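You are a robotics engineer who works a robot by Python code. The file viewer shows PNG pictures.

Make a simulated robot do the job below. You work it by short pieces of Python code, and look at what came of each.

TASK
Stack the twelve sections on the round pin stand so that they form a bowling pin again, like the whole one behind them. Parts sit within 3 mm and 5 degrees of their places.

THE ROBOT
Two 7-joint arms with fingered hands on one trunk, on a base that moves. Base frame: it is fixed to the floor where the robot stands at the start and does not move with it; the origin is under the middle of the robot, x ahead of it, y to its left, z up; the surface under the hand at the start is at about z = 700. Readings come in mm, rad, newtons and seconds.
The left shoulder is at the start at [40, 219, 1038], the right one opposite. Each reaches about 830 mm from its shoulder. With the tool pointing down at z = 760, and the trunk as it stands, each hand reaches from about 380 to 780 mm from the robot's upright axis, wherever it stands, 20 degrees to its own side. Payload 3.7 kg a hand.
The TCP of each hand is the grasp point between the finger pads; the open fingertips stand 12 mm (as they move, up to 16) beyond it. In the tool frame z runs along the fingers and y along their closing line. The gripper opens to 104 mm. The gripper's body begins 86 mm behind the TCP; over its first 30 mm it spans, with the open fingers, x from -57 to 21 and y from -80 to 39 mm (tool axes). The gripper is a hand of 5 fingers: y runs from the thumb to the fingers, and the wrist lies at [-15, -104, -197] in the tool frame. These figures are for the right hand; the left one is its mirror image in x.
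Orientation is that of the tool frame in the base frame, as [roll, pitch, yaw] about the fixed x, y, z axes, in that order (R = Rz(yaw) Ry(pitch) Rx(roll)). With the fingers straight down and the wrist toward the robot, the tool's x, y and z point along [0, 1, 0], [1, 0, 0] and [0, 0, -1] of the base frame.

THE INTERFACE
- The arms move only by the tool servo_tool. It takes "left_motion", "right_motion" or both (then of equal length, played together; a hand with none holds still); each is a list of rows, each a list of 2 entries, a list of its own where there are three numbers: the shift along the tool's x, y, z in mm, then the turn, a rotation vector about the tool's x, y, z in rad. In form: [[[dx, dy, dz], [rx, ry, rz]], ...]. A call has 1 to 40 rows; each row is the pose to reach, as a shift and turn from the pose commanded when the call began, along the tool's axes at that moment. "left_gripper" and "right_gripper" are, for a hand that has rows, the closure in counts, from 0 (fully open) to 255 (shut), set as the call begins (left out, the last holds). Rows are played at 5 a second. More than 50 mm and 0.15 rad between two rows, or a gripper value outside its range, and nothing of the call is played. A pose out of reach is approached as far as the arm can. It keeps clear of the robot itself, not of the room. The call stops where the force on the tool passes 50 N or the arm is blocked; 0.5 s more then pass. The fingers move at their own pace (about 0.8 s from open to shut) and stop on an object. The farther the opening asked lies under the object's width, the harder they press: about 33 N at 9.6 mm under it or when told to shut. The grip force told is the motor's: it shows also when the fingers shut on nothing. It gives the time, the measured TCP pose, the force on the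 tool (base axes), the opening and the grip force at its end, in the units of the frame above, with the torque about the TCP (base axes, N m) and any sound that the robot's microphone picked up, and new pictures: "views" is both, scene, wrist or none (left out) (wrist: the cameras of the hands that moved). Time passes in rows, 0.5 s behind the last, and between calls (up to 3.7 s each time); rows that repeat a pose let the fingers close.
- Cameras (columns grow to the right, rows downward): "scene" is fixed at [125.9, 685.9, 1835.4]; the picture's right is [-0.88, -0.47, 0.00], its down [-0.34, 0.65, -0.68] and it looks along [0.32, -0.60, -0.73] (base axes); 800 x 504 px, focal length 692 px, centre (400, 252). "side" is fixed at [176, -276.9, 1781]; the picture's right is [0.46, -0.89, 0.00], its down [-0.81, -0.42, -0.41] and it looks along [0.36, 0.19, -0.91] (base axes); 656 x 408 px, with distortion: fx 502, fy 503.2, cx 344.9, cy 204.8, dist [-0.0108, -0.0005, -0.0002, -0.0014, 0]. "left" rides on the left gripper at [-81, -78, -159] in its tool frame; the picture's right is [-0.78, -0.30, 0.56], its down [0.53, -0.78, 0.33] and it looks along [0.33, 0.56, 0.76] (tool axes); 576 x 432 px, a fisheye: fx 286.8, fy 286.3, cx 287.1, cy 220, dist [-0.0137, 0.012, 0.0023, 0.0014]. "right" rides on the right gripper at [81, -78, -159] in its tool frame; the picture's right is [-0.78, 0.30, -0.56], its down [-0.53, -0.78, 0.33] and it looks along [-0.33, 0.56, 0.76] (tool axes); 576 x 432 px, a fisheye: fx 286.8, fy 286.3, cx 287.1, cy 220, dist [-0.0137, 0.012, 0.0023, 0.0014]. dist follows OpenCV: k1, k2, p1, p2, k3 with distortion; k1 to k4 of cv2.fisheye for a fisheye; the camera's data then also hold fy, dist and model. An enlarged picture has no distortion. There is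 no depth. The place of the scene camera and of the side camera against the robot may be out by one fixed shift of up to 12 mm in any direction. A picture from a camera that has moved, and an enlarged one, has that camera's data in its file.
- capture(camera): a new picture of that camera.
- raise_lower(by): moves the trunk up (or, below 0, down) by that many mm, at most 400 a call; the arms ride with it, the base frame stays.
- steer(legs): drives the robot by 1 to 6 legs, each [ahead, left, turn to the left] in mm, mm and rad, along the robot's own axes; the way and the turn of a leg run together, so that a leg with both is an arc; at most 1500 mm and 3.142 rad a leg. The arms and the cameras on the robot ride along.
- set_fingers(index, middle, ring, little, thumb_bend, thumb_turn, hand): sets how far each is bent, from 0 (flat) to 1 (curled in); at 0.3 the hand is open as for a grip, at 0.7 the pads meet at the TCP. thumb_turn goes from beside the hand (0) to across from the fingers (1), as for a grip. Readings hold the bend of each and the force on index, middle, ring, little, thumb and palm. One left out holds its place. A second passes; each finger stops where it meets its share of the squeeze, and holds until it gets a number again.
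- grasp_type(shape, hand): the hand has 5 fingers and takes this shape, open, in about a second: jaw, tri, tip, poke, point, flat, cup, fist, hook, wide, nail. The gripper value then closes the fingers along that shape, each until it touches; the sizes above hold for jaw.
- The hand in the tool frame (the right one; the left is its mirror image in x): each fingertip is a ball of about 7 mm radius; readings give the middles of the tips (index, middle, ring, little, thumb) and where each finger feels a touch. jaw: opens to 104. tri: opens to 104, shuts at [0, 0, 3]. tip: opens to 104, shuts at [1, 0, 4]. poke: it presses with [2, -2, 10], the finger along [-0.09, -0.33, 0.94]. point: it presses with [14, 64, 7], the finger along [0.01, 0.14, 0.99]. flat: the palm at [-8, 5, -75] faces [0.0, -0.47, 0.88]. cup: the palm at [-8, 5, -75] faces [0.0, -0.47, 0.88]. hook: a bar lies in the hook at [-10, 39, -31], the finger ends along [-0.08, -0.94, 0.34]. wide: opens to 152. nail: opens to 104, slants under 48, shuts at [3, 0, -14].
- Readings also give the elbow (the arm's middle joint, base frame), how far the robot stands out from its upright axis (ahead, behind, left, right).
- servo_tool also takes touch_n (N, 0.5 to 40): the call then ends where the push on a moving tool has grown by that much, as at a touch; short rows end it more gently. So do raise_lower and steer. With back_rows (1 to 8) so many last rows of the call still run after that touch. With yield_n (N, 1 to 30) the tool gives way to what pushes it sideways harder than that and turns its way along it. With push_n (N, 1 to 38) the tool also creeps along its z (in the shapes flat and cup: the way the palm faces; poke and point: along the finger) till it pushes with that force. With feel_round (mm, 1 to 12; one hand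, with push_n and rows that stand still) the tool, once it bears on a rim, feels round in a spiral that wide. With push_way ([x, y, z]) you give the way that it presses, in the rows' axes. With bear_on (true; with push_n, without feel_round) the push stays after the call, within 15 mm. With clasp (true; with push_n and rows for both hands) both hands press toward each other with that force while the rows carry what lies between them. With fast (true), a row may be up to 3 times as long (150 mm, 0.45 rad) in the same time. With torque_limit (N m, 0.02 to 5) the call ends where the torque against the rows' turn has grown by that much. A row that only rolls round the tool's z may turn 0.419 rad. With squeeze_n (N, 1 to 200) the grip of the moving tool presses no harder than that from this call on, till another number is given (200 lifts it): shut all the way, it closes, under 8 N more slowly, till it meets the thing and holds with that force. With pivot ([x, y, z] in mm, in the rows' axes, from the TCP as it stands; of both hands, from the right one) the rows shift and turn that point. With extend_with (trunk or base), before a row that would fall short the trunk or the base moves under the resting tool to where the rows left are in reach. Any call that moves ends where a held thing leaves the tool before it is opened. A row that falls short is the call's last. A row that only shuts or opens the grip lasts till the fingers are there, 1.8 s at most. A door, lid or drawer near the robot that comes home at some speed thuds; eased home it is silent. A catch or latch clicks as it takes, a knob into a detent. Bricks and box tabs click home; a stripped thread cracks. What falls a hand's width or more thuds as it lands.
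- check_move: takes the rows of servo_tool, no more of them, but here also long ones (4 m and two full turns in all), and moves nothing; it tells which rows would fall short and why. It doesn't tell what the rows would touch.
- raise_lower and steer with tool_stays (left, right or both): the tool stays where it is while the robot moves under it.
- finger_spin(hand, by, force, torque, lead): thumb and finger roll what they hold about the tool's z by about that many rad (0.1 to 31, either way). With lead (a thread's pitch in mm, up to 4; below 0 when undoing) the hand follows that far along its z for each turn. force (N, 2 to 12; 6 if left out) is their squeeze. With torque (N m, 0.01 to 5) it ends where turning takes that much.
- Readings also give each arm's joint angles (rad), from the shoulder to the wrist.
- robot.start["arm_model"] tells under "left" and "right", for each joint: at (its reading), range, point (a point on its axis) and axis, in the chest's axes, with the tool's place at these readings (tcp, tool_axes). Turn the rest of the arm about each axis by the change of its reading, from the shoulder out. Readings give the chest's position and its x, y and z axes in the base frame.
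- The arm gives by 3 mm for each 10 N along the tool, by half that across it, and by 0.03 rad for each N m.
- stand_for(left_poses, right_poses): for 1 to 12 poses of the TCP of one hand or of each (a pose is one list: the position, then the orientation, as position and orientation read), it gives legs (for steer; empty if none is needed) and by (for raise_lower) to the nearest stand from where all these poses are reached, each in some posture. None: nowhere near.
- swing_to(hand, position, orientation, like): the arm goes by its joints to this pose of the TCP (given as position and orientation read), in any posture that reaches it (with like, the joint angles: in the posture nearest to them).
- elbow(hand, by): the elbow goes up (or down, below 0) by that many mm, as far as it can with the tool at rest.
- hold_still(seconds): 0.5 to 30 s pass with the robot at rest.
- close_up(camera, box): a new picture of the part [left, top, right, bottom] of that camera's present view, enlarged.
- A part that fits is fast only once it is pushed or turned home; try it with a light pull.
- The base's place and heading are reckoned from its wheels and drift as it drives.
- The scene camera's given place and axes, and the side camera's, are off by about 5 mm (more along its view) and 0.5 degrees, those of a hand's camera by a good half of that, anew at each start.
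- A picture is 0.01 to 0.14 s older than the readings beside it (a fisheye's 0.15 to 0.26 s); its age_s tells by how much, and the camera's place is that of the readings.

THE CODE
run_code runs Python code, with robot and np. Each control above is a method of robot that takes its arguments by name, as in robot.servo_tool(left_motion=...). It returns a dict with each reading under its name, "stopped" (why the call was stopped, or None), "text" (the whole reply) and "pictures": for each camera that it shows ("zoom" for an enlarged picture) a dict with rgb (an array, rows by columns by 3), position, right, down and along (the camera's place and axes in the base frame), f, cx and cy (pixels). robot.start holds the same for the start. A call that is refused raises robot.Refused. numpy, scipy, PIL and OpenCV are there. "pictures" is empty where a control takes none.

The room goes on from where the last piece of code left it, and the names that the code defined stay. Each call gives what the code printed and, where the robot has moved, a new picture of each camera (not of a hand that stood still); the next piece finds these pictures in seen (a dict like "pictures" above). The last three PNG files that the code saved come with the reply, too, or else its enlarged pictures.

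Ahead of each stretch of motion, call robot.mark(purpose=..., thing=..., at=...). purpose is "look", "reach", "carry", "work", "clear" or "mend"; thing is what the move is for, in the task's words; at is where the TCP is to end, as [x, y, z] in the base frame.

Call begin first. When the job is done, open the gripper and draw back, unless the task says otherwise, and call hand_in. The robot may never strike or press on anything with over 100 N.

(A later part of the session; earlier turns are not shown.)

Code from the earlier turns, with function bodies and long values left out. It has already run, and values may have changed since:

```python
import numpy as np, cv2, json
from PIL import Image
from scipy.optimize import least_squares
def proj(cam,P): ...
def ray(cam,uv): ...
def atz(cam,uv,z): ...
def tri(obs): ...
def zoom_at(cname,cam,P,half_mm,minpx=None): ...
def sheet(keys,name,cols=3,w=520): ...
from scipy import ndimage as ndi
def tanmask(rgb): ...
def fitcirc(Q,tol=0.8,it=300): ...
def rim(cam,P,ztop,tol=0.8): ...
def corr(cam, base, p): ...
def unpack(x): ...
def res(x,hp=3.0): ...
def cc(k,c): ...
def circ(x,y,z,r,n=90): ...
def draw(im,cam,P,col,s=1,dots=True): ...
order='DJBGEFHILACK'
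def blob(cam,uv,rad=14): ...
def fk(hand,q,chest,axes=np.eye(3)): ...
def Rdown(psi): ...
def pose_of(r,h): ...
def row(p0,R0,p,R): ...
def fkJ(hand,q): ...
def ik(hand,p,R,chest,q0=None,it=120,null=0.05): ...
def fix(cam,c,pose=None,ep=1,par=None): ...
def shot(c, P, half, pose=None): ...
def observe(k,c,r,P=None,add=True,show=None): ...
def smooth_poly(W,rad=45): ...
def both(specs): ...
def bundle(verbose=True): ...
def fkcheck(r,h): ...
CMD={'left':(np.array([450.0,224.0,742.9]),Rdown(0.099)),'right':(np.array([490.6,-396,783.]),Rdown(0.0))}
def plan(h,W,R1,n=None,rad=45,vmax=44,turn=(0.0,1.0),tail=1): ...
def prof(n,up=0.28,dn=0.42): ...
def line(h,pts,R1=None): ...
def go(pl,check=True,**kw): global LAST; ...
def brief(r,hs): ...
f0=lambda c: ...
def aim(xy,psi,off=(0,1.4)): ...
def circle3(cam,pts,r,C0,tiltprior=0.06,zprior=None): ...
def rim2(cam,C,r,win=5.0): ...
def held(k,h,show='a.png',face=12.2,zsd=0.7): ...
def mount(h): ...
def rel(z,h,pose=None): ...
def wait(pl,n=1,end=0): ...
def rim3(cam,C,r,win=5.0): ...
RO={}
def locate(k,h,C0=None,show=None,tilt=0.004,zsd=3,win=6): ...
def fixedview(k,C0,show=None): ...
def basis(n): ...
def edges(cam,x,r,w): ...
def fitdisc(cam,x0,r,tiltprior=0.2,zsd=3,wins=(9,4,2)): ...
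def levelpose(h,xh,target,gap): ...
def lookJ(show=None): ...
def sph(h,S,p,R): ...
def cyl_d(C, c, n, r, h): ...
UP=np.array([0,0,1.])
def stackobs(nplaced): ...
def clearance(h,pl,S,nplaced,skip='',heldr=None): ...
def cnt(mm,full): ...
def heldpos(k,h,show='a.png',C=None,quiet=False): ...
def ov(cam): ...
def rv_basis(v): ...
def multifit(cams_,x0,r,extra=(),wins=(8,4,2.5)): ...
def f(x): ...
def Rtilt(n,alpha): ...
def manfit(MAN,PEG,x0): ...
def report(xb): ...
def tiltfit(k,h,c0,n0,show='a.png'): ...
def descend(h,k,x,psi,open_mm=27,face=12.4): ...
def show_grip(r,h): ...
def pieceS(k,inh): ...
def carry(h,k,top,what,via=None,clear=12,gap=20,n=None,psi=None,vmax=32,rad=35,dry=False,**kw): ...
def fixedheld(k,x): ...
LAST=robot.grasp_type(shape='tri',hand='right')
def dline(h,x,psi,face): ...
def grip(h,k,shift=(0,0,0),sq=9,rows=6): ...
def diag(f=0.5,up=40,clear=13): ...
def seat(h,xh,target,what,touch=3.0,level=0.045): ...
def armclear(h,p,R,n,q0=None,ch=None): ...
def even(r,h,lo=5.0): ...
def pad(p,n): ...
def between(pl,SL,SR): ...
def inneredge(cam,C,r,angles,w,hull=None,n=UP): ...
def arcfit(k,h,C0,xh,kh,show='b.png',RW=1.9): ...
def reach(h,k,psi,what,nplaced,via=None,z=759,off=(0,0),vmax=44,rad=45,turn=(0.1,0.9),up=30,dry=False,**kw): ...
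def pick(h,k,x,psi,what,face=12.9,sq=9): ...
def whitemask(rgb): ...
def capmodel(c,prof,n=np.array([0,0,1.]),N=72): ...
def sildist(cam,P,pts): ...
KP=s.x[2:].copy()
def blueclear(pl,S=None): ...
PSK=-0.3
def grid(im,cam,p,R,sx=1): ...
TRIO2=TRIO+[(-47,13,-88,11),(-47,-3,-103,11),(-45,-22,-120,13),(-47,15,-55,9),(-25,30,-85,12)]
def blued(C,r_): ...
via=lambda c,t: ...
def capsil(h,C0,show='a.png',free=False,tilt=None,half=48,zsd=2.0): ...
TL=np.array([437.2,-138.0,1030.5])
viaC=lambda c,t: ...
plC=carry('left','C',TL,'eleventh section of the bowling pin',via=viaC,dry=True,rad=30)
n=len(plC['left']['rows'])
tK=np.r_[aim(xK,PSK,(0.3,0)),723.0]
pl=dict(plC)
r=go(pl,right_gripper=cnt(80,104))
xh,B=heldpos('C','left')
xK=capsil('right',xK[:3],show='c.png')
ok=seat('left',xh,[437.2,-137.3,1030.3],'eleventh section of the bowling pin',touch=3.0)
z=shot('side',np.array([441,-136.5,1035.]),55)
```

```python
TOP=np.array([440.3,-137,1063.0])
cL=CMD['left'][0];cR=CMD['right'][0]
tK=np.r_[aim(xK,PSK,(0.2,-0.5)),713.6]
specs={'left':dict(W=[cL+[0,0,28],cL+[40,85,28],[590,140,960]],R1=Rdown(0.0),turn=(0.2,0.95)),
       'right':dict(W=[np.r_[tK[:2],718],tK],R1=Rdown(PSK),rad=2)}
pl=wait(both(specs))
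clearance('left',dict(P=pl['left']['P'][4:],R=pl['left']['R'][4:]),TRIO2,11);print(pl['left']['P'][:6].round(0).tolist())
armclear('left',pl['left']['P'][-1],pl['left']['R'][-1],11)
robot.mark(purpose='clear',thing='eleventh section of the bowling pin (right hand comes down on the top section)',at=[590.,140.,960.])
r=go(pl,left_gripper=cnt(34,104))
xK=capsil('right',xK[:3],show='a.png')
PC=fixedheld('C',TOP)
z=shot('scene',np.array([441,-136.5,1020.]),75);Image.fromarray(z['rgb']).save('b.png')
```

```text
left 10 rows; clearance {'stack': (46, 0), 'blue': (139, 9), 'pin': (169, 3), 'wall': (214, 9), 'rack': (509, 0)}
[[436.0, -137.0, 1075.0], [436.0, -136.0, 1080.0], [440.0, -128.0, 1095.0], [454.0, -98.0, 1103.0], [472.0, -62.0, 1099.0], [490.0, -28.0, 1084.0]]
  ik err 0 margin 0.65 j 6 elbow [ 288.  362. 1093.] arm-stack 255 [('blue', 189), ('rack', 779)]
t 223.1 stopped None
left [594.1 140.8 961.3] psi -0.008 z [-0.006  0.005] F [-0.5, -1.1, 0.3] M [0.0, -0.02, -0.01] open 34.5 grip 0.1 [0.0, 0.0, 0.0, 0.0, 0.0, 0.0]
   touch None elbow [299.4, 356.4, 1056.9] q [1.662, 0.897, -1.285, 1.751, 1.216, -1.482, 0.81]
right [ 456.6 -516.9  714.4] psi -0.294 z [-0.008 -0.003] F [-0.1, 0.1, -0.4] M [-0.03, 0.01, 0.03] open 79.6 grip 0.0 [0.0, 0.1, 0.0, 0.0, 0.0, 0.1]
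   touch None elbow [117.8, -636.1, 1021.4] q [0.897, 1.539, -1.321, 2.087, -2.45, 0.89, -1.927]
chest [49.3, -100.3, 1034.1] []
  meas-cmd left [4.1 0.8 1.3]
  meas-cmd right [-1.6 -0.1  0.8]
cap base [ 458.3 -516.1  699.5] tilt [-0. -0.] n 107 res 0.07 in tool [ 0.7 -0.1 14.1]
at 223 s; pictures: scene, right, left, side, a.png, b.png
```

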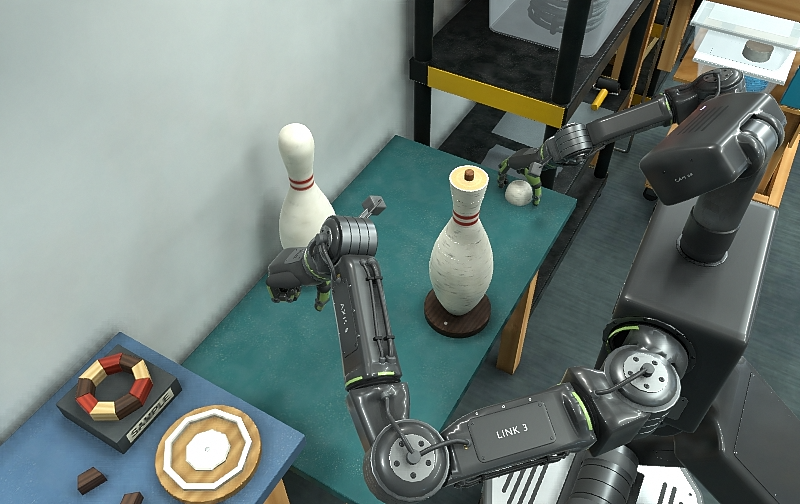

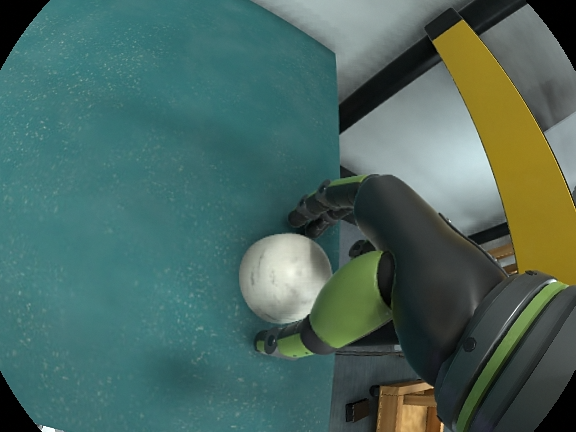

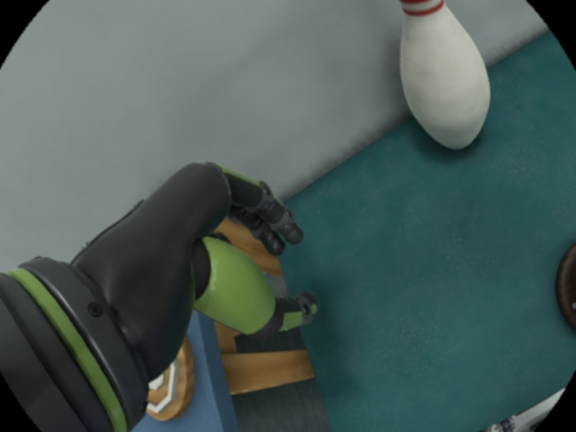

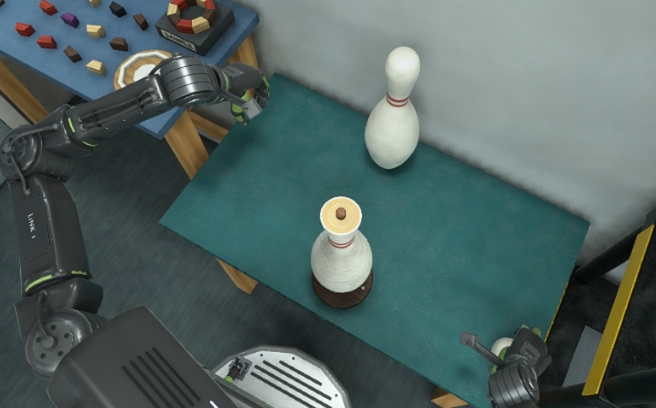

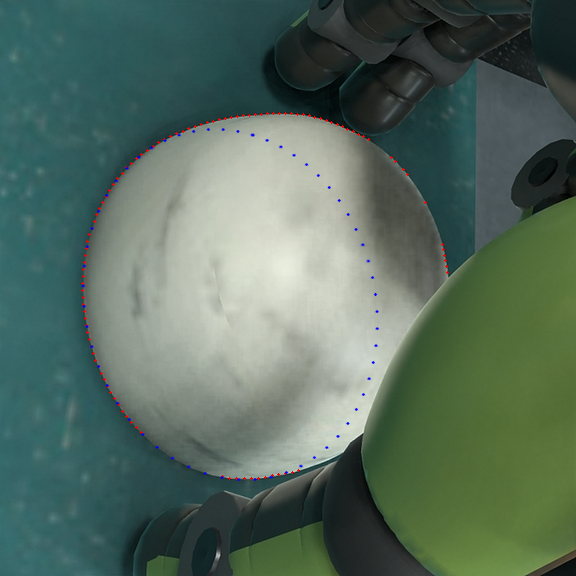

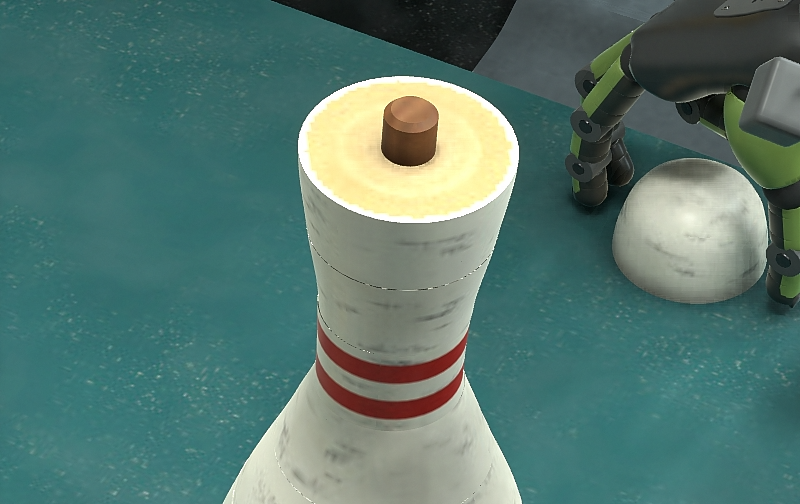

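```python
robot.mark(purpose='reach',thing='top section of the bowling pin',at=[458.,-517.,713.])
p,R=CMD['right']
grip('right','K',R@[0.4,0,0]+[0,0,-0.3],sq=8,rows=5)
print(even(LAST,'right',4.0))
xK=capsil('right',xK[:3],show='a.png',tilt=0.1)
z=shot('scene',xK[:3]+[0,0,20],55);Image.fromarray(z['rgb']).save('b.png')
```

```text
t 225.6 stopped None
right [ 457.  -516.4  714.6] psi -0.296 z [-0.007 -0.002] F [-0.06, -0.56, 0.76] M [-0.02, -0.04, -0.02] open 55.5 grip 8.0 [4.3, 3.5, 0.0, 0.1, 7.1, 0.1]
   touch [[6.6, 28.5, 4.8], [-8.3, 29.6, 5.3], None, None, [0.6, -32.2, 3.4]] elbow [117.8, -636.1, 1021.4] q [0.897, 1.538, -1.321, 2.087, -2.454, 0.892, -1.923]
chest [49.3, -100.3, 1034.2] []
  meas-cmd right [-1.3  0.   1.3]
tips [[9.2, 34.3, 4.2], [-9.4, 34.2, 4.4], [-0.8, -37.9, 2.6]]
True
cap base [ 457.6 -516.5  698.7] tilt [-0.023  0.01 ] n 73 res 0.05 in tool [-0.3 -0.7 14.6]
at 226 s; pictures: scene, right, side, a.png, b.png
```

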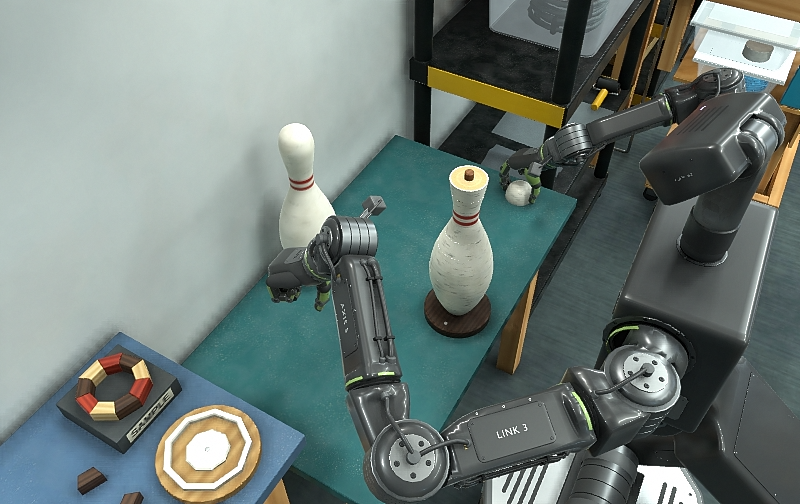

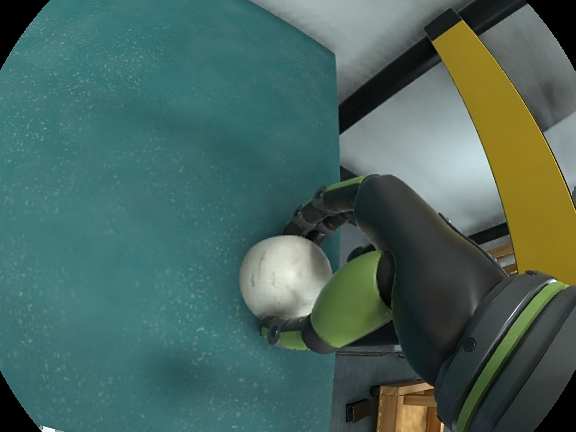

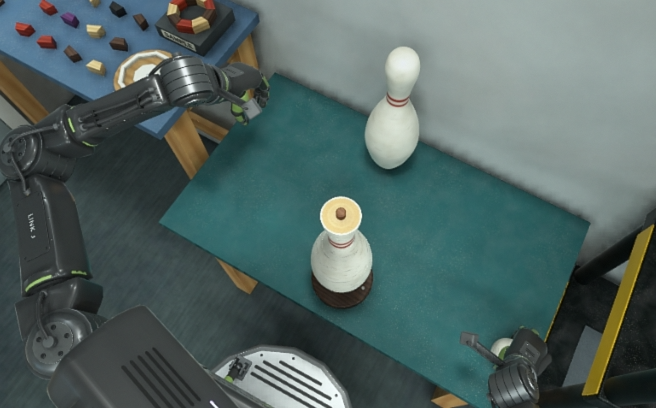

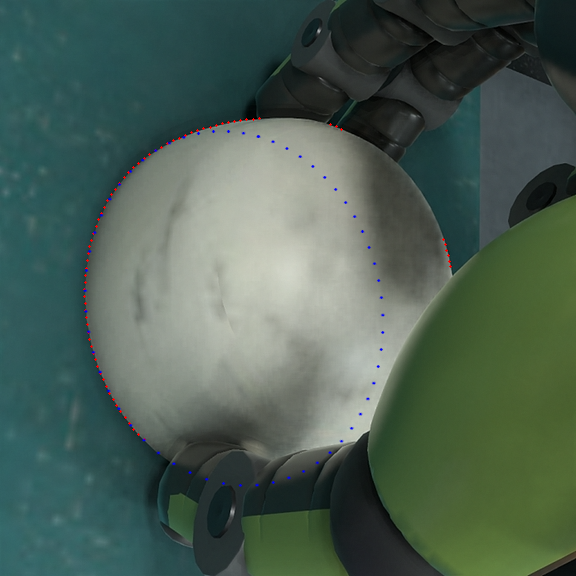

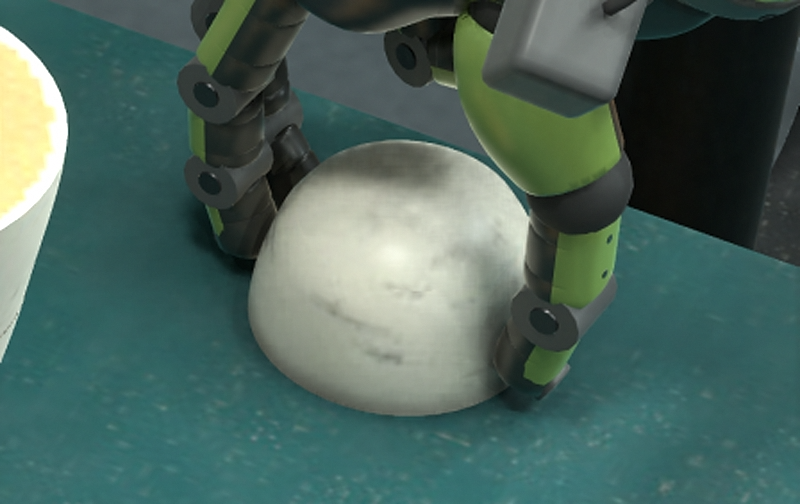

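```python
robot.mark(purpose='carry',thing='top section of the bowling pin',at=[440.,-137.,1077.])
c=CMD['right'][0];b0=CMD['right'][1].T@(xK[:3]-c)
r=go(line('right',[c+[0,0,2],c+[0,1,9],c+[0,4,19],c+[0,6,25]]),check=False)
p,R=CMD['right']
xK=capsil('right',p+R@b0,show='a.png',tilt=0.1)
z=shot('scene',xK[:3]+[0,0,20],55);Image.fromarray(z['rgb']).save('b.png');print(r['right_fingertips'])
```

```text
t 226.8 stopped None
right [ 458.3 -512.8  738.5] psi -0.295 z [-0.009 -0.004] F [0.3, 0.2, -0.2] M [-0.05, -0.02, -0.01] open 55.4 grip 8.3 [4.0, 3.4, 0.0, 0.0, 7.1, 0.1]
   touch [[6.2, 29.1, 5.1], [-7.9, 29.0, 4.9], None, None, [0.0, -31.4, 4.0]] elbow [112.2, -634.0, 1024.0] q [0.932, 1.559, -1.278, 2.126, -2.379, 0.949, -1.969]
chest [49.4, -100.3, 1034.2] []
  meas-cmd right [-0.  -2.4  0.2]
cap base [ 457.4 -510.5  723.7] tilt [-0.007  0.023] n 73 res 0.04 in tool [-0.3 -0.9 14.6]
[[9.2, 34.3, 4.2], [-9.4, 34.2, 4.4], [-25.2, -4.1, -65.4], [-36.4, -6.3, -71.5], [-0.8, -37.9, 2.6]]
at 227 s; pictures: scene, right, side, a.png, b.png
```

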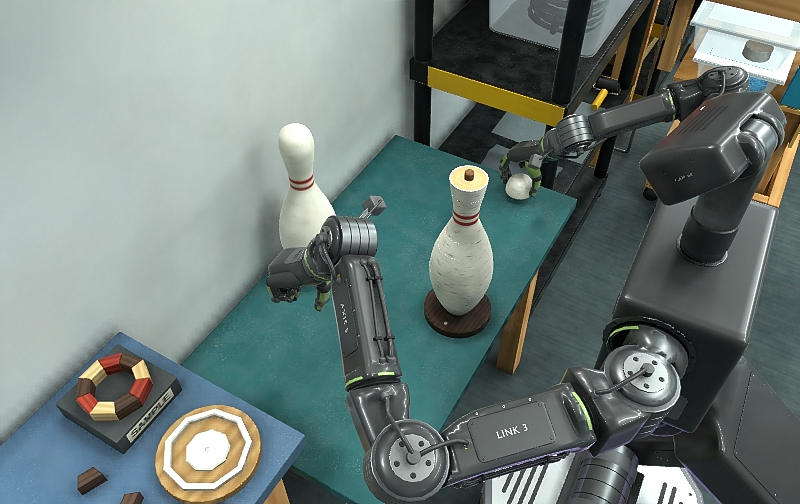

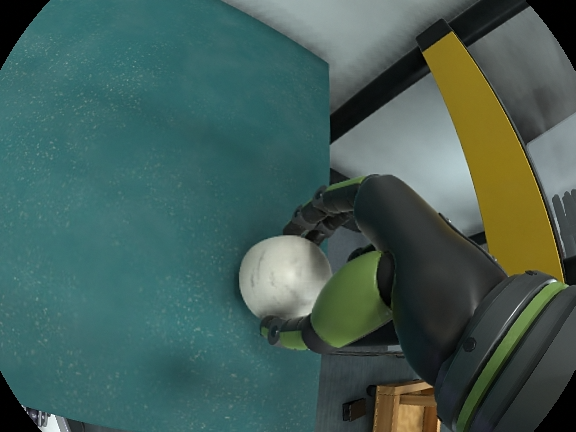

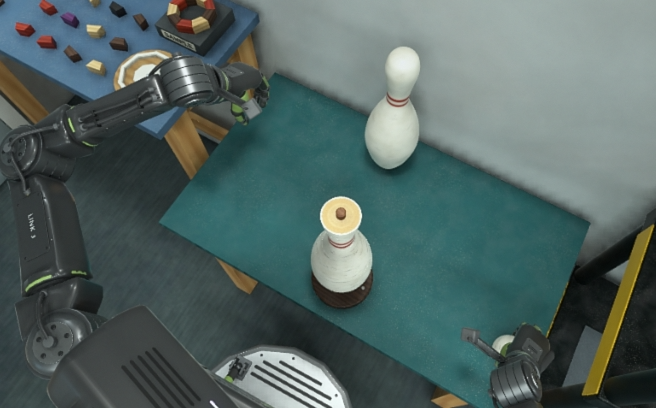

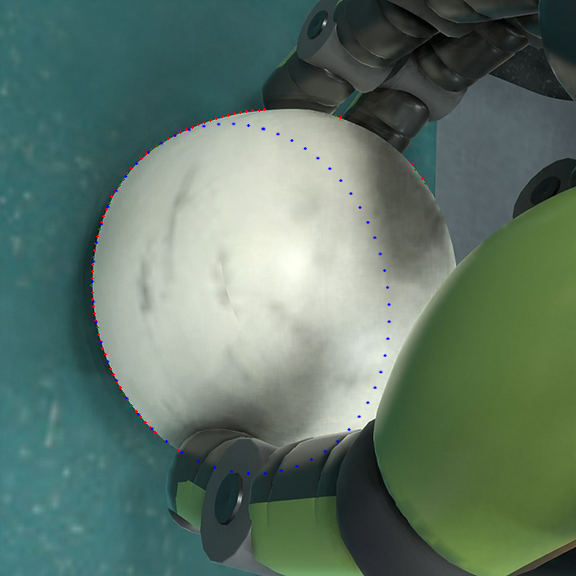

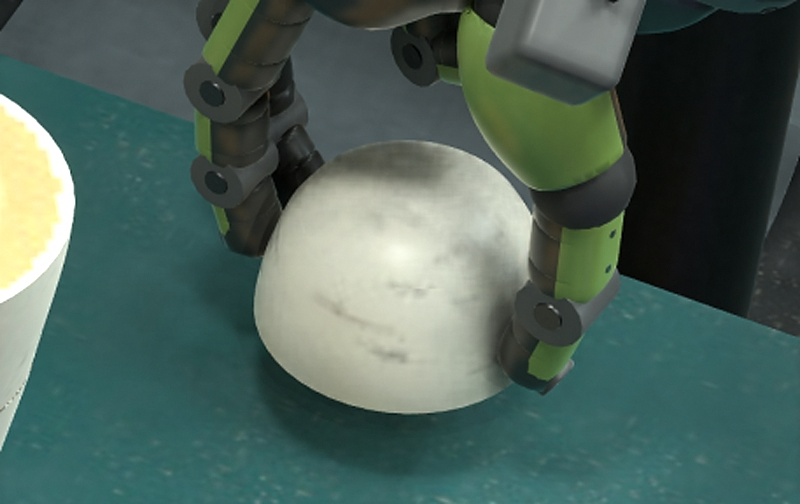

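```python
BK=np.array([-0.3,-0.8,14.6]);R1=Rdown(0.45);TR=np.array([439.6,-136.9,1062.2])
t=TR+[0,0,20]-R1@BK;c=CMD['right'][0]
pl={'right':plan('right',[np.r_[c[:2]+0.62*(t[:2]-c[:2])+[25,0],t[2]+13],t+[0,0,13],t],R1,rad=35,turn=(0.08,0.92),vmax=30)}
a=np.linspace(0,6.28,16,endpoint=False);SK=[(32.3*np.cos(u),32.3*np.sin(u),14.6,0) for u in a]+[(0,0,14.6,0),(9,35,4,8),(-9,35,4,8),(0,-39,3,9)]+TRIO2[3:]
clearance('right',pl['right'],SK,11,skip='K')
ck=robot.check_move(right_motion=pl['right']['rows'])['text'];print(ck[:200])
for i in(3,8,13,18):armclear('right',pl['right']['P'][i],pl['right']['R'][i],11)
if 'every row is in reach' in ck:
    robot.mark(purpose='carry',thing='top section of the bowling pin',at=[float(t[0]),float(t[1]),float(t[2]-20)])
    r=go(pl);p,R=CMD['right']
    xK=capsil('right',p+R@BK,show='a.png',tilt=0.05,zsd=0.7)
    n_=basis(xK[3:])[2];xh=np.r_[xK[:3]+31.3*n_,xK[3:]]
    xt=arcfit('C','right',TR,xh,'K')
    z=shot('scene',np.array([440.3,-137,1085.]),55);cs=fix(z,'scene');Image.fromarray(z['rgb']).save('c.png');print(r['right_fingertips'])
```

```text
right 29 rows; clearance {'stack': (6, 28), 'rack': (70, 0), 'pin': (234, 28), 'wall': (332, 17), 'blue': (440, 27)}
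every row is in reach
right fingertips at the last pose, as now bent (base frame): [[467.0, -112.0, 1092.0], [475.0, -128.0, 1092.0], [448.0, -159.0, 1161.0], [452.0, -170.0, 1167.0], [407.0, -152.0, 
  ik err 0 margin 0.34 j 4 elbow [ 117. -635. 1029.] arm-stack 287 [('blue', 773), ('rack', 113)]
  ik err 0 margin 0.23 j 4 elbow [ 149. -631. 1030.] arm-stack 262 [('blue', 742), ('rack', 134)]
  ik err 0 margin 0.34 j 4 elbow [ 216. -606. 1091.] arm-stack 234 [('blue', 722), ('rack', 117)]
  ik err 0 margin 0.49 j 6 elbow [ 259. -548. 1181.] arm-stack 247 [('blue', 707), ('rack', 99)]
t 233.8 stopped None
right [ 439.8 -134.6 1097.3] psi 0.453 z [-0.009 -0.006] F [0.2, 0.2, -0.5] M [-0.01, -0.02, 0.03] open 55.2 grip 8.1 [4.5, 3.5, 0.0, 0.0, 7.3, 0.1]
   touch [[6.8, 28.5, 5.1], [-7.1, 29.1, 5.1], None, None, [-0.3, -31.6, 4.8]] elbow [349.4, -455.7, 1158.6] q [1.97, 0.492, -1.108, 1.895, -1.56, 1.721, -2.145]
chest [50.4, -99.6, 1036.4] []
  meas-cmd right [-0.4  1.7  0.5]
cap base [ 439.1 -136.8 1082.1] tilt [-0.006  0.002] n 37 res 0.31 in tool [-0.  -1.2 14.7]
arc C [ 440.5 -138.7] at z 1062.2 rim width 1.9 n 69 75 sd [0.09 0.11]
[[8.8, 32.2, 3.9], [-8.0, 34.6, 4.0], [-25.2, -4.2, -64.9], [-36.4, -6.3, -71.5], [-0.8, -37.9, 2.6]]
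at 234 s; pictures: scene, right, side, a.png, b.png, c.png
```

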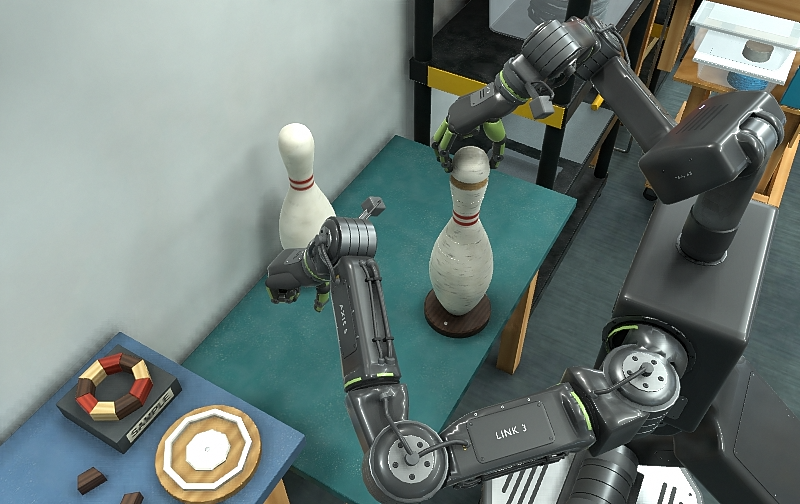

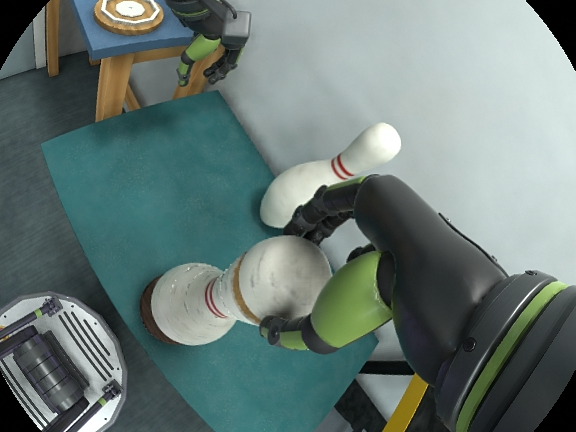

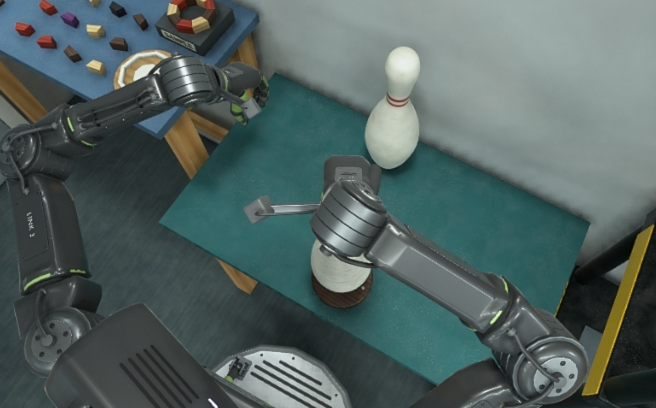

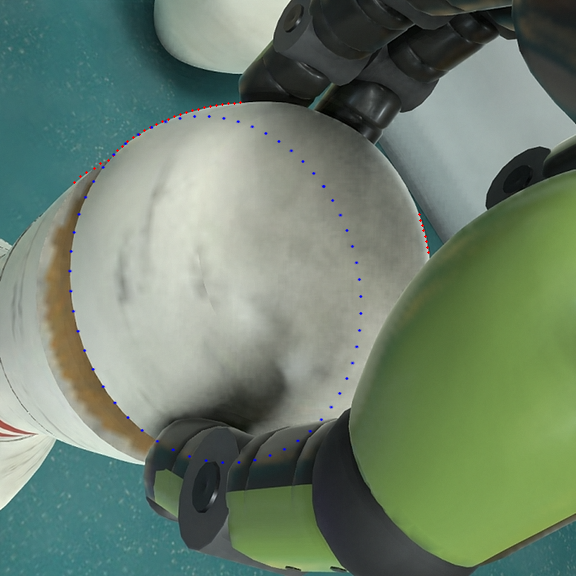

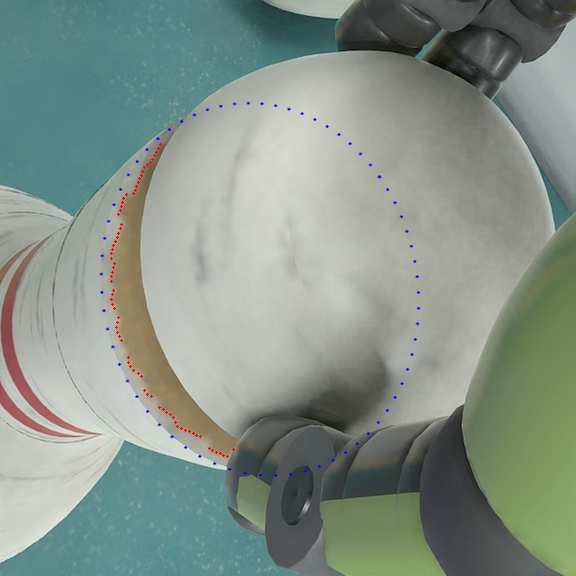

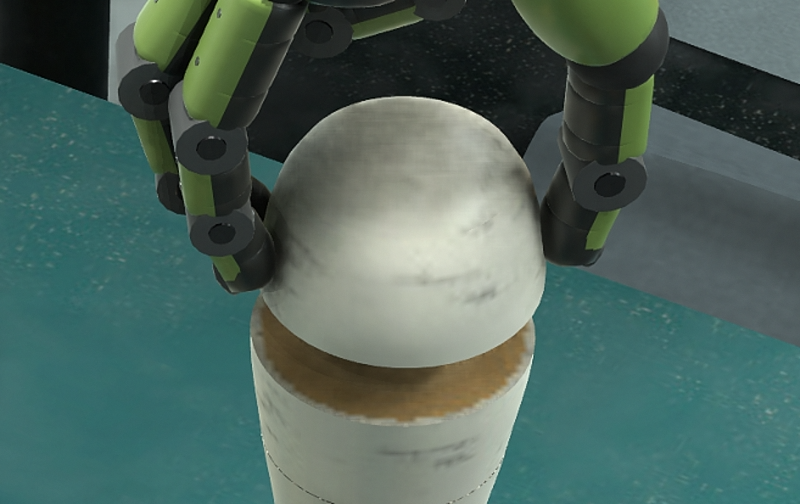

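```python
G=cv2.GaussianBlur(z['rgb'].astype(np.float32),(0,0),0.8)
def edgefit(cam,G,C,r,angs,w,ch=2,sign=-1):
    pts=[]
    for t in angs:
        rs=np.arange(r-w,r+w,0.05);u=proj(cam,np.c_[C[0]+rs*np.cos(t),C[1]+rs*np.sin(t),np.full(len(rs),C[2])])
        v=ndi.map_coordinates(G[...,ch],[u[:,1],u[:,0]],order=1);g=sign*np.gradient(v);pts.append(u[g.argmax()])
    pts=np.array(pts);Q=atz(cam,pts,C[2])[:,:2]
    s=least_squares(lambda c:(np.linalg.norm(Q-c,axis=1)-r)/0.2,C[:2],loss='cauchy');return s.x,pts
a0=np.arctan2(686+137,126-440)
cK,p1=edgefit(cs,G,np.array([440.3,-136,1083.]),32.3,a0+np.linspace(-1.25,1.25,50),3)
cC,p2=edgefit(cs,G,np.array([440.3,-137,1063.]),32.3-2.0,a0+np.linspace(-1.35,1.35,50),2.5,sign=1)
print('cap',cK.round(1),'C',cC.round(1),'shift',(cC-cK).round(1))
im=z['rgb'].copy()
for u in np.vstack([p1,p2]):cv2.circle(im,(int(u[0]),int(u[1])),1,(255,0,0),-1)
draw(im,cs,circ(*cC,1063,32.3,70),(0,0,255));draw(im,cs,circ(*cK,1083,32.3,70),(0,255,0));Image.fromarray(im).save('a.png')
```

```text
cap [ 439.  -133.3] C [ 440.2 -135.7] shift [ 1.3 -2.4]
at 234 s; pictures: a.png
```

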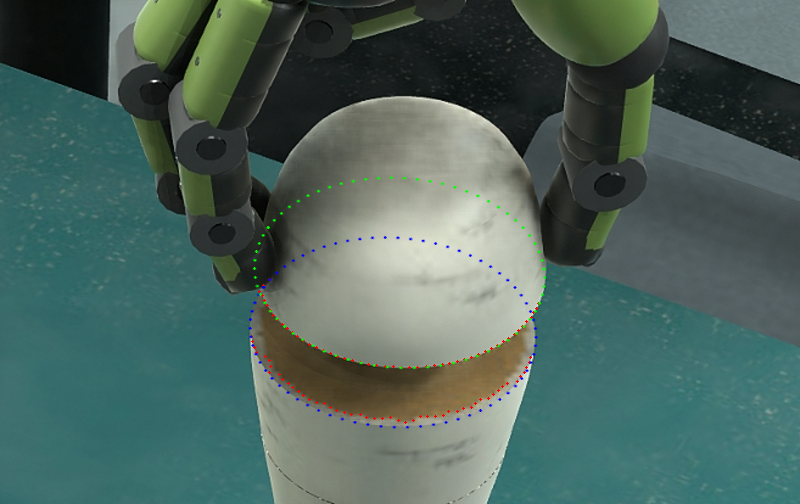

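```python
xh=np.r_[xK[:3]+[0,0,31.3],0,0]
ok=seat('right',xh,[440.5,-138.8,1062.2],'top section of the bowling pin',touch=3.0)
print(ok, LAST['stopped'])
z=shot('scene',np.array([440.3,-137,1070.]),55);Image.fromarray(z['rgb']).save('a.png')
z=shot('right',np.array([440.3,-138,1065.]),55,CMD['right']);Image.fromarray(z['rgb']).save('b.png')
```

```text
gap 19.9 shift of hole [ 1.4 -2. ]
t 236.9 stopped stopped in row 13 (right hand): the force on the tool changed by as much as was asked; the commanded pose now lies on the row's line, as far along as the tool got
right [ 442.5 -137.9 1077.8] psi 0.454 z [-0.009 -0.009] F [0.1, 0.0, 0.7] M [0.02, -0.01, -0.01] open 54.9 grip 7.8 [4.7, 3.7, 0.1, 0.0, 7.8, 0.1]
   touch [[6.9, 29.1, 4.7], [-7.1, 28.5, 4.9], None, None, [1.4, -32.2, 3.5]] elbow [354.3, -458.4, 1147.4] q [1.93, 0.515, -1.122, 1.941, -1.59, 1.696, -2.135]
chest [50.2, -99.6, 1036.4] []
  meas-cmd right [1.  0.4 0. ]
came down 19.5 of 19.9
True stopped in row 13 (right hand): the force on the tool changed by as much as was asked; the commanded pose now lies on the row's line, as far along as the tool got
at 237 s; pictures: scene, right, side, a.png, b.png
```

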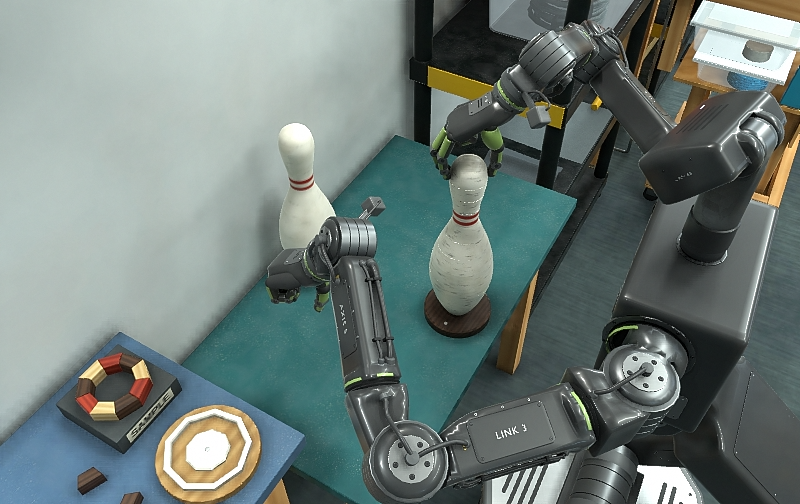

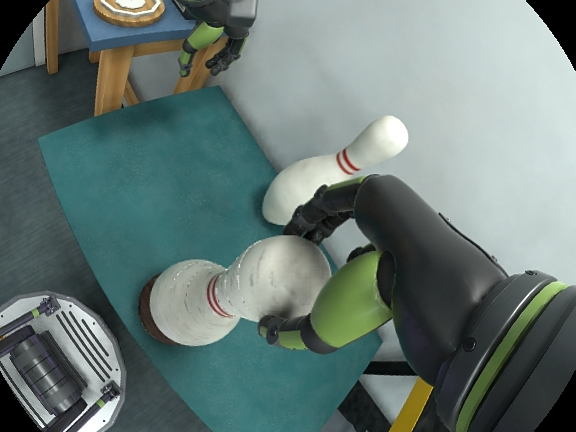

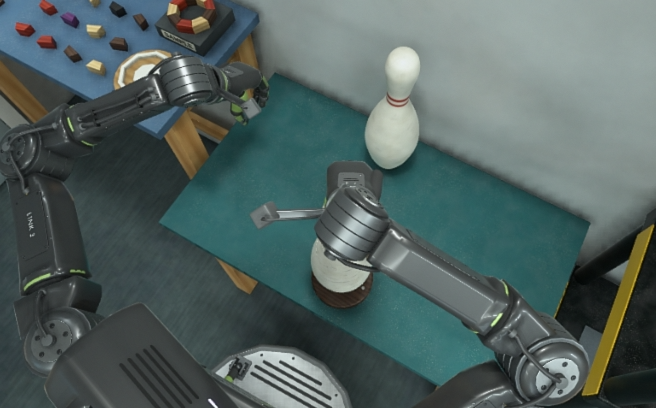

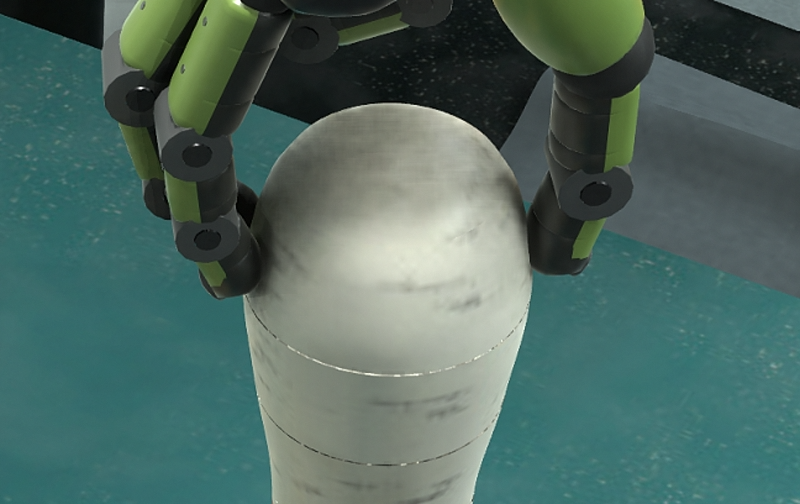

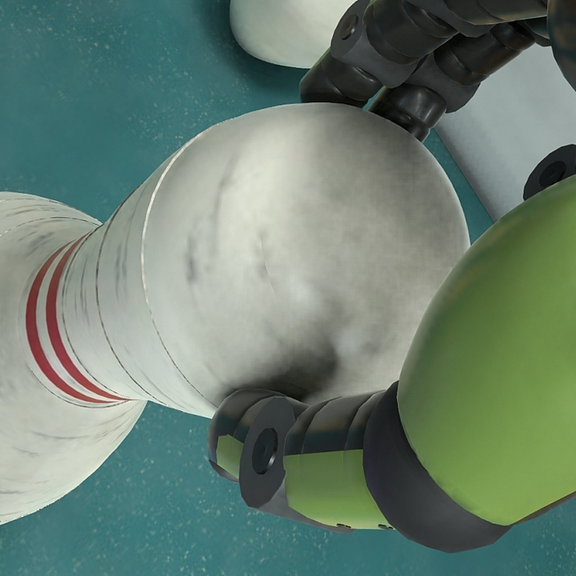

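```python
c=CMD['right'][0]
pl=wait({'right':plan('right',[c+[0,0,52],c+[35,-85,52],[545,-385,1020]],Rdown(0.05),rad=35,turn=(0.25,0.95),vmax=40)},n=2)
SO=[(9,52,4,8),(-9,52,4,8),(0,-53,3,9)]+TRIO2[3:]
for p_,R_ in zip(pl['right']['P'],pl['right']['R']):
    C,r_=sph('right',SO,p_,R_);print(p_.round(0),round((cyl_d(C,np.array([440.5,-138,1100.]),UP,32.3,100)-r_).min()),end='; ')
print();clearance('right',dict(P=pl['right']['P'][6:],R=pl['right']['R'][6:]),SO,12)
armclear('right',pl['right']['P'][-1],pl['right']['R'][-1],12)
robot.mark(purpose='clear',thing='top section of the bowling pin',at=[545.,-385.,1020.])
r=go(pl,right_gripper=cnt(92,104))
z=shot('scene',np.array([441,-136.5,905.]),215);cs=fix(z,'scene');Image.fromarray(z['rgb']).save('a.png')
z2=shot('side',np.array([441,-136.5,905.]),130);cd=fix(z2,'side');Image.fromarray(z2['rgb']).save('b.png')
```

```text
[ 442. -138. 1078.] -9; [ 442. -138. 1078.] -9; [ 442. -138. 1082.] -7; [ 442. -138. 1099.] 8; [ 447. -151. 1125.] 21; [ 461. -185. 1130.] 34; [ 475. -219. 1126.] 59; [ 488. -251. 1111.] 88; [ 501. -280. 1091.] 110; [ 513. -310. 1071.] 123; [ 525. -337. 1052.] 119; [ 534. -360. 1037.] 122; [ 541. -375. 1027.] 127; [ 544. -383. 1021.] 131; [ 545. -385. 1020.] 132; 
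right 9 rows; clearance {'stack': (61, 0), 'rack': (174, 8), 'pin': (220, 0), 'wall': (259, 8), 'blue': (526, 0)}
  ik err 0 margin 0.57 j 6 elbow [ 240. -590. 1111.] arm-stack 238 [('blue', 742), ('rack', 97)]
t 241.6 stopped None
right [ 545.4 -382.5 1018.9] psi 0.055 z [-0.01  -0.003] F [-0.2, -0.4, -0.1] M [0.02, -0.02, -0.03] open 93.7 grip 0.1 [0.1, 0.1, 0.1, 0.0, 0.0, 0.0]
   touch None elbow [261.5, -581.2, 1070.1] q [1.712, 1.038, -1.14, 1.824, -1.785, 1.607, -2.459]
chest [50.3, -101.5, 1035.6] []
  meas-cmd right [ 0.4  2.5 -1.1]
at 242 s; pictures: scene, right, side, a.png, b.png
```

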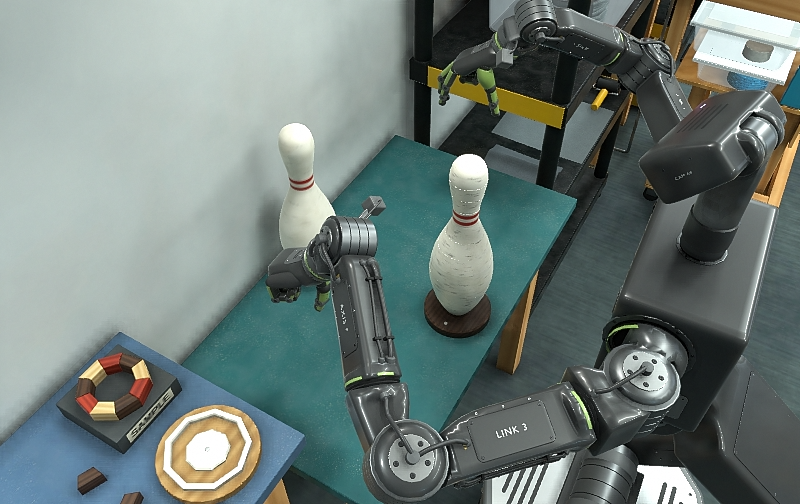

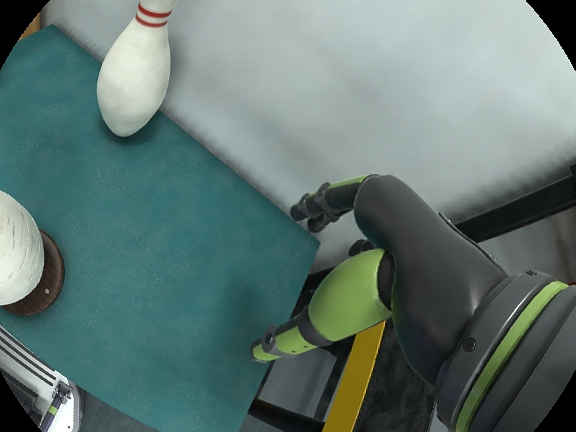

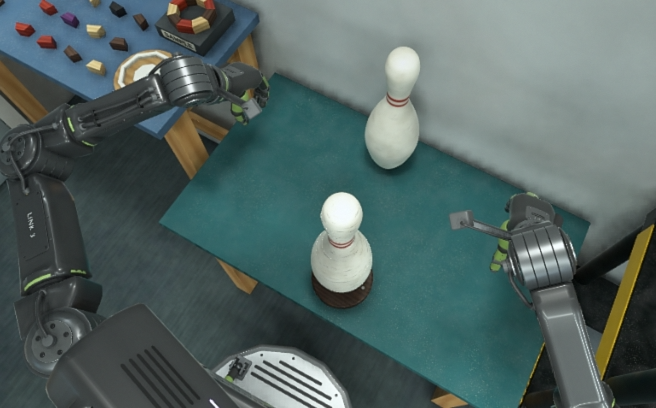

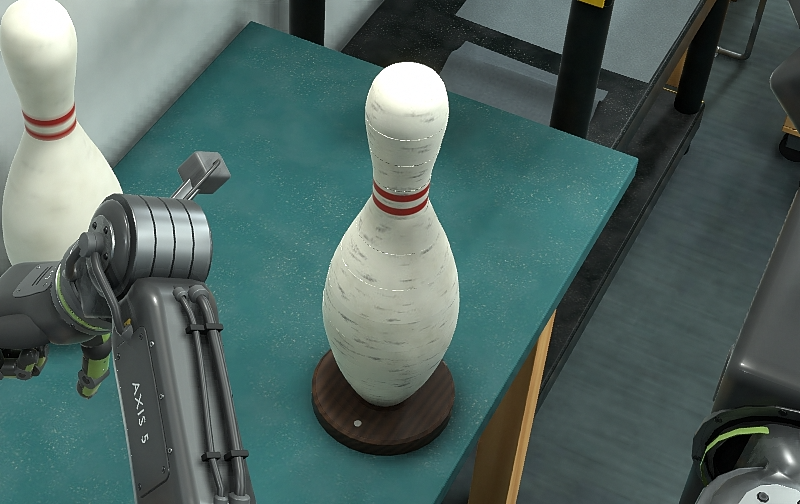

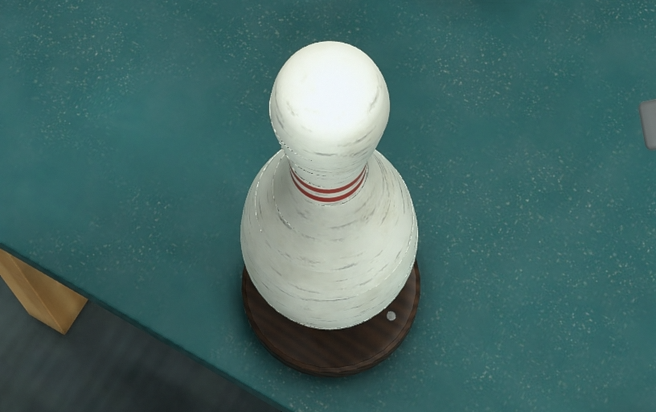

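```python
def sil_pts(cam,rgb,model,w=12,N=200,white=True):
    from scipy.spatial import ConvexHull
    G=cv2.GaussianBlur(rgb.astype(np.float32),(0,0),0.8);uv=proj(cam,model);Hh=ConvexHull(uv);cen=uv[Hh.vertices].mean(0);E=Hh.equations;pts=[]
    for a in np.linspace(0,2*np.pi,N,endpoint=False):
        d=np.array([np.cos(a),np.sin(a)]);den=E[:,:2]@d;t0=np.min((-(E[:,:2]@cen+E[:,2])/den)[den>1e-6])
        ts=np.arange(t0-w,t0+w,0.25);u=cen+np.outer(ts,d)
        if u.min()<1 or u[:,0].max()>rgb.shape[1]-2 or u[:,1].max()>rgb.shape[0]-2:continue
        c=np.stack([ndi.map_coordinates(G[...,j],[u[:,1],u[:,0]],order=1) for j in range(3)],1)
        teal=(c[:,0]<0.72*c[:,1])
        if not teal[-6:].all() or teal[:6].any():continue
        g=np.gradient(c[:,0]) if white else np.gradient(c[:,0]-c[:,1]);pts.append(u[g.argmin()])
    return np.array(pts)
AX=np.array([441.8,-136.7]);res={}
def ring(c,z,r):return circ(c[0],c[1],z,r,72)
models={'cap':(lambda c:np.vstack([capmodel([c[0],c[1],1063.0],KP)[0],ring(c,1031.8,RO['A'])]),1070,55,True),
        'stand':(lambda c:np.vstack([ring(c,699.5,c[2]),ring(c,718.5,c[2])]),712,85,False)}
for nm,(mf,zc,half,wh) in models.items():
    data=[]
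    for cname in('scene','side'):
        zz=shot(cname,np.r_[AX,zc],half);cm=fix(zz,cname);pts=sil_pts(cm,zz['rgb'],mf(np.r_[AX,68]),w=22,white=wh);data.append((cm,pts))
    s=least_squares(lambda c:np.concatenate([sildist(cm,mf(c),p) for cm,p in data]+[[(c[2]-68)*0.01]]),np.r_[AX,68],loss='cauchy',jac='3-point');res[nm]=s.x
    print(nm,s.x.round(1),[len(p) for _,p in data],np.median(np.abs(s.fun)).round(2))
print('cap - stand',(res['cap'][:2]-res['stand'][:2]).round(1),' cap - axis',(res['cap'][:2]-AX).round(1))
# sideways offset of each level as each camera sees it
for cname in('scene','side'):
    out=[]
    for i,k in enumerate(order[:11]):
        zt=719.5+31.25*(i+1);zz=shot(cname,np.r_[AX,zt],RO[k]+22);cm=fix(zz,cname)
        v=np.r_[AX,zt]-cm['position'];e=np.array([-v[1],v[0],0]);e/=np.linalg.norm(e);G=cv2.GaussianBlur(zz['rgb'].astype(np.float32),(0,0),0.8);ed=[]
        for sg in(-1,1):
            rs=np.arange(RO[k]-6,RO[k]+18,0.05);u=proj(cm,np.r_[AX,zt]+np.outer(sg*rs,e));c=np.stack([ndi.map_coordinates(G[...,j],[u[:,1],u[:,0]],order=1) for j in range(3)],1)
            g=np.gradient(c[:,0]);ed.append(rs[g.argmin()] if c[-1,0]<0.6*c[0,0] else np.nan)
        out.append((k,round((ed[1]-ed[0])/2,1)))
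    print(cname,out)
z=shot('scene',np.array([441,-136.5,800.]),105);Image.fromarray(z['rgb']).save('a.png')
z=shot('scene',np.array([441,-136.5,1000.]),105);Image.fromarray(z['rgb']).save('b.png')
```

```text
cap [ 441.7 -138.3   68. ] [109, 151] 0.94
stand [ 442.  -137.5   67.3] [143, 132] 0.6
cap - stand [-0.4 -0.8]  cap - axis [-0.1 -1.6]
scene [('D', np.float64(-0.3)), ('J', np.float64(-0.4)), ('B', np.float64(-0.2)), ('G', np.float64(-0.5)), ('E', np.float64(-0.6)), ('F', np.float64(-0.7)), ('H', np.float64(-1.0)), ('I', np.float64(-1.0)), ('L', np.float64(-0.6)), ('A', np.float64(-0.4)), ('C', np.float64(-0.4))]
side [('D', nan), ('J', np.float64(0.3)), ('B', np.float64(0.2)), ('G', np.float64(0.1)), ('E', np.float64(0.4)), ('F', np.float64(0.3)), ('H', np.float64(0.4)), ('I', np.float64(0.6)), ('L', np.float64(-1.0)), ('A', np.float64(-1.1)), ('C', np.float64(-1.2))]
at 242 s; pictures: a.png, b.png
```

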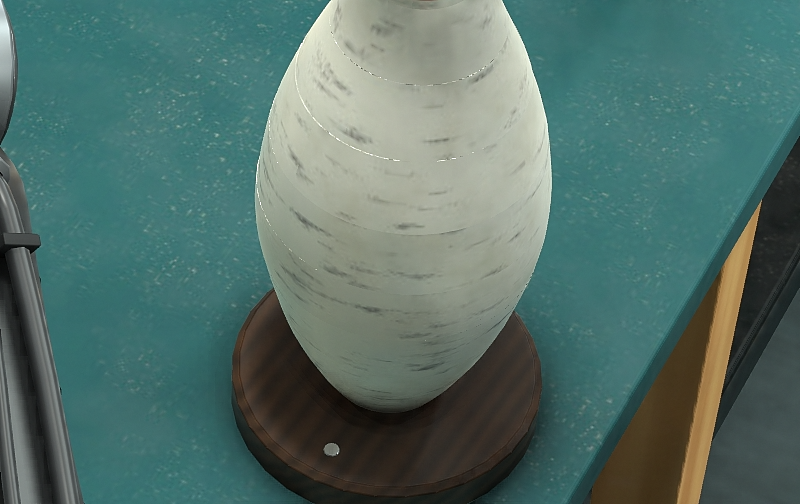

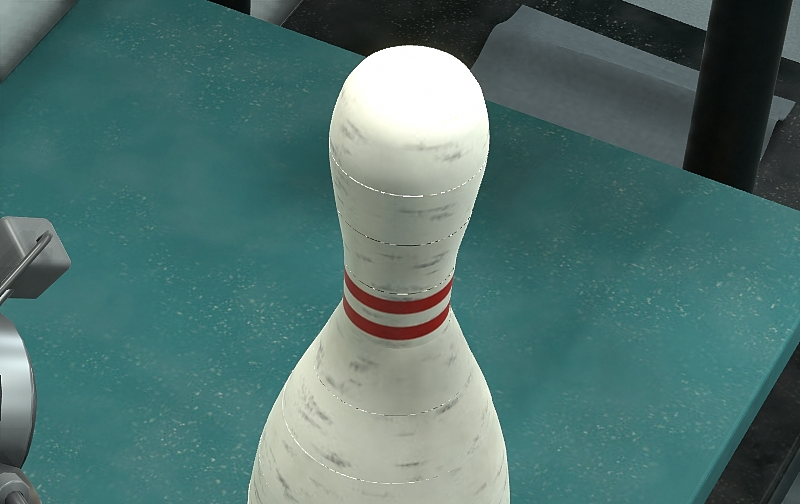

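Request:
hand_in()

```text
Handed in.
```

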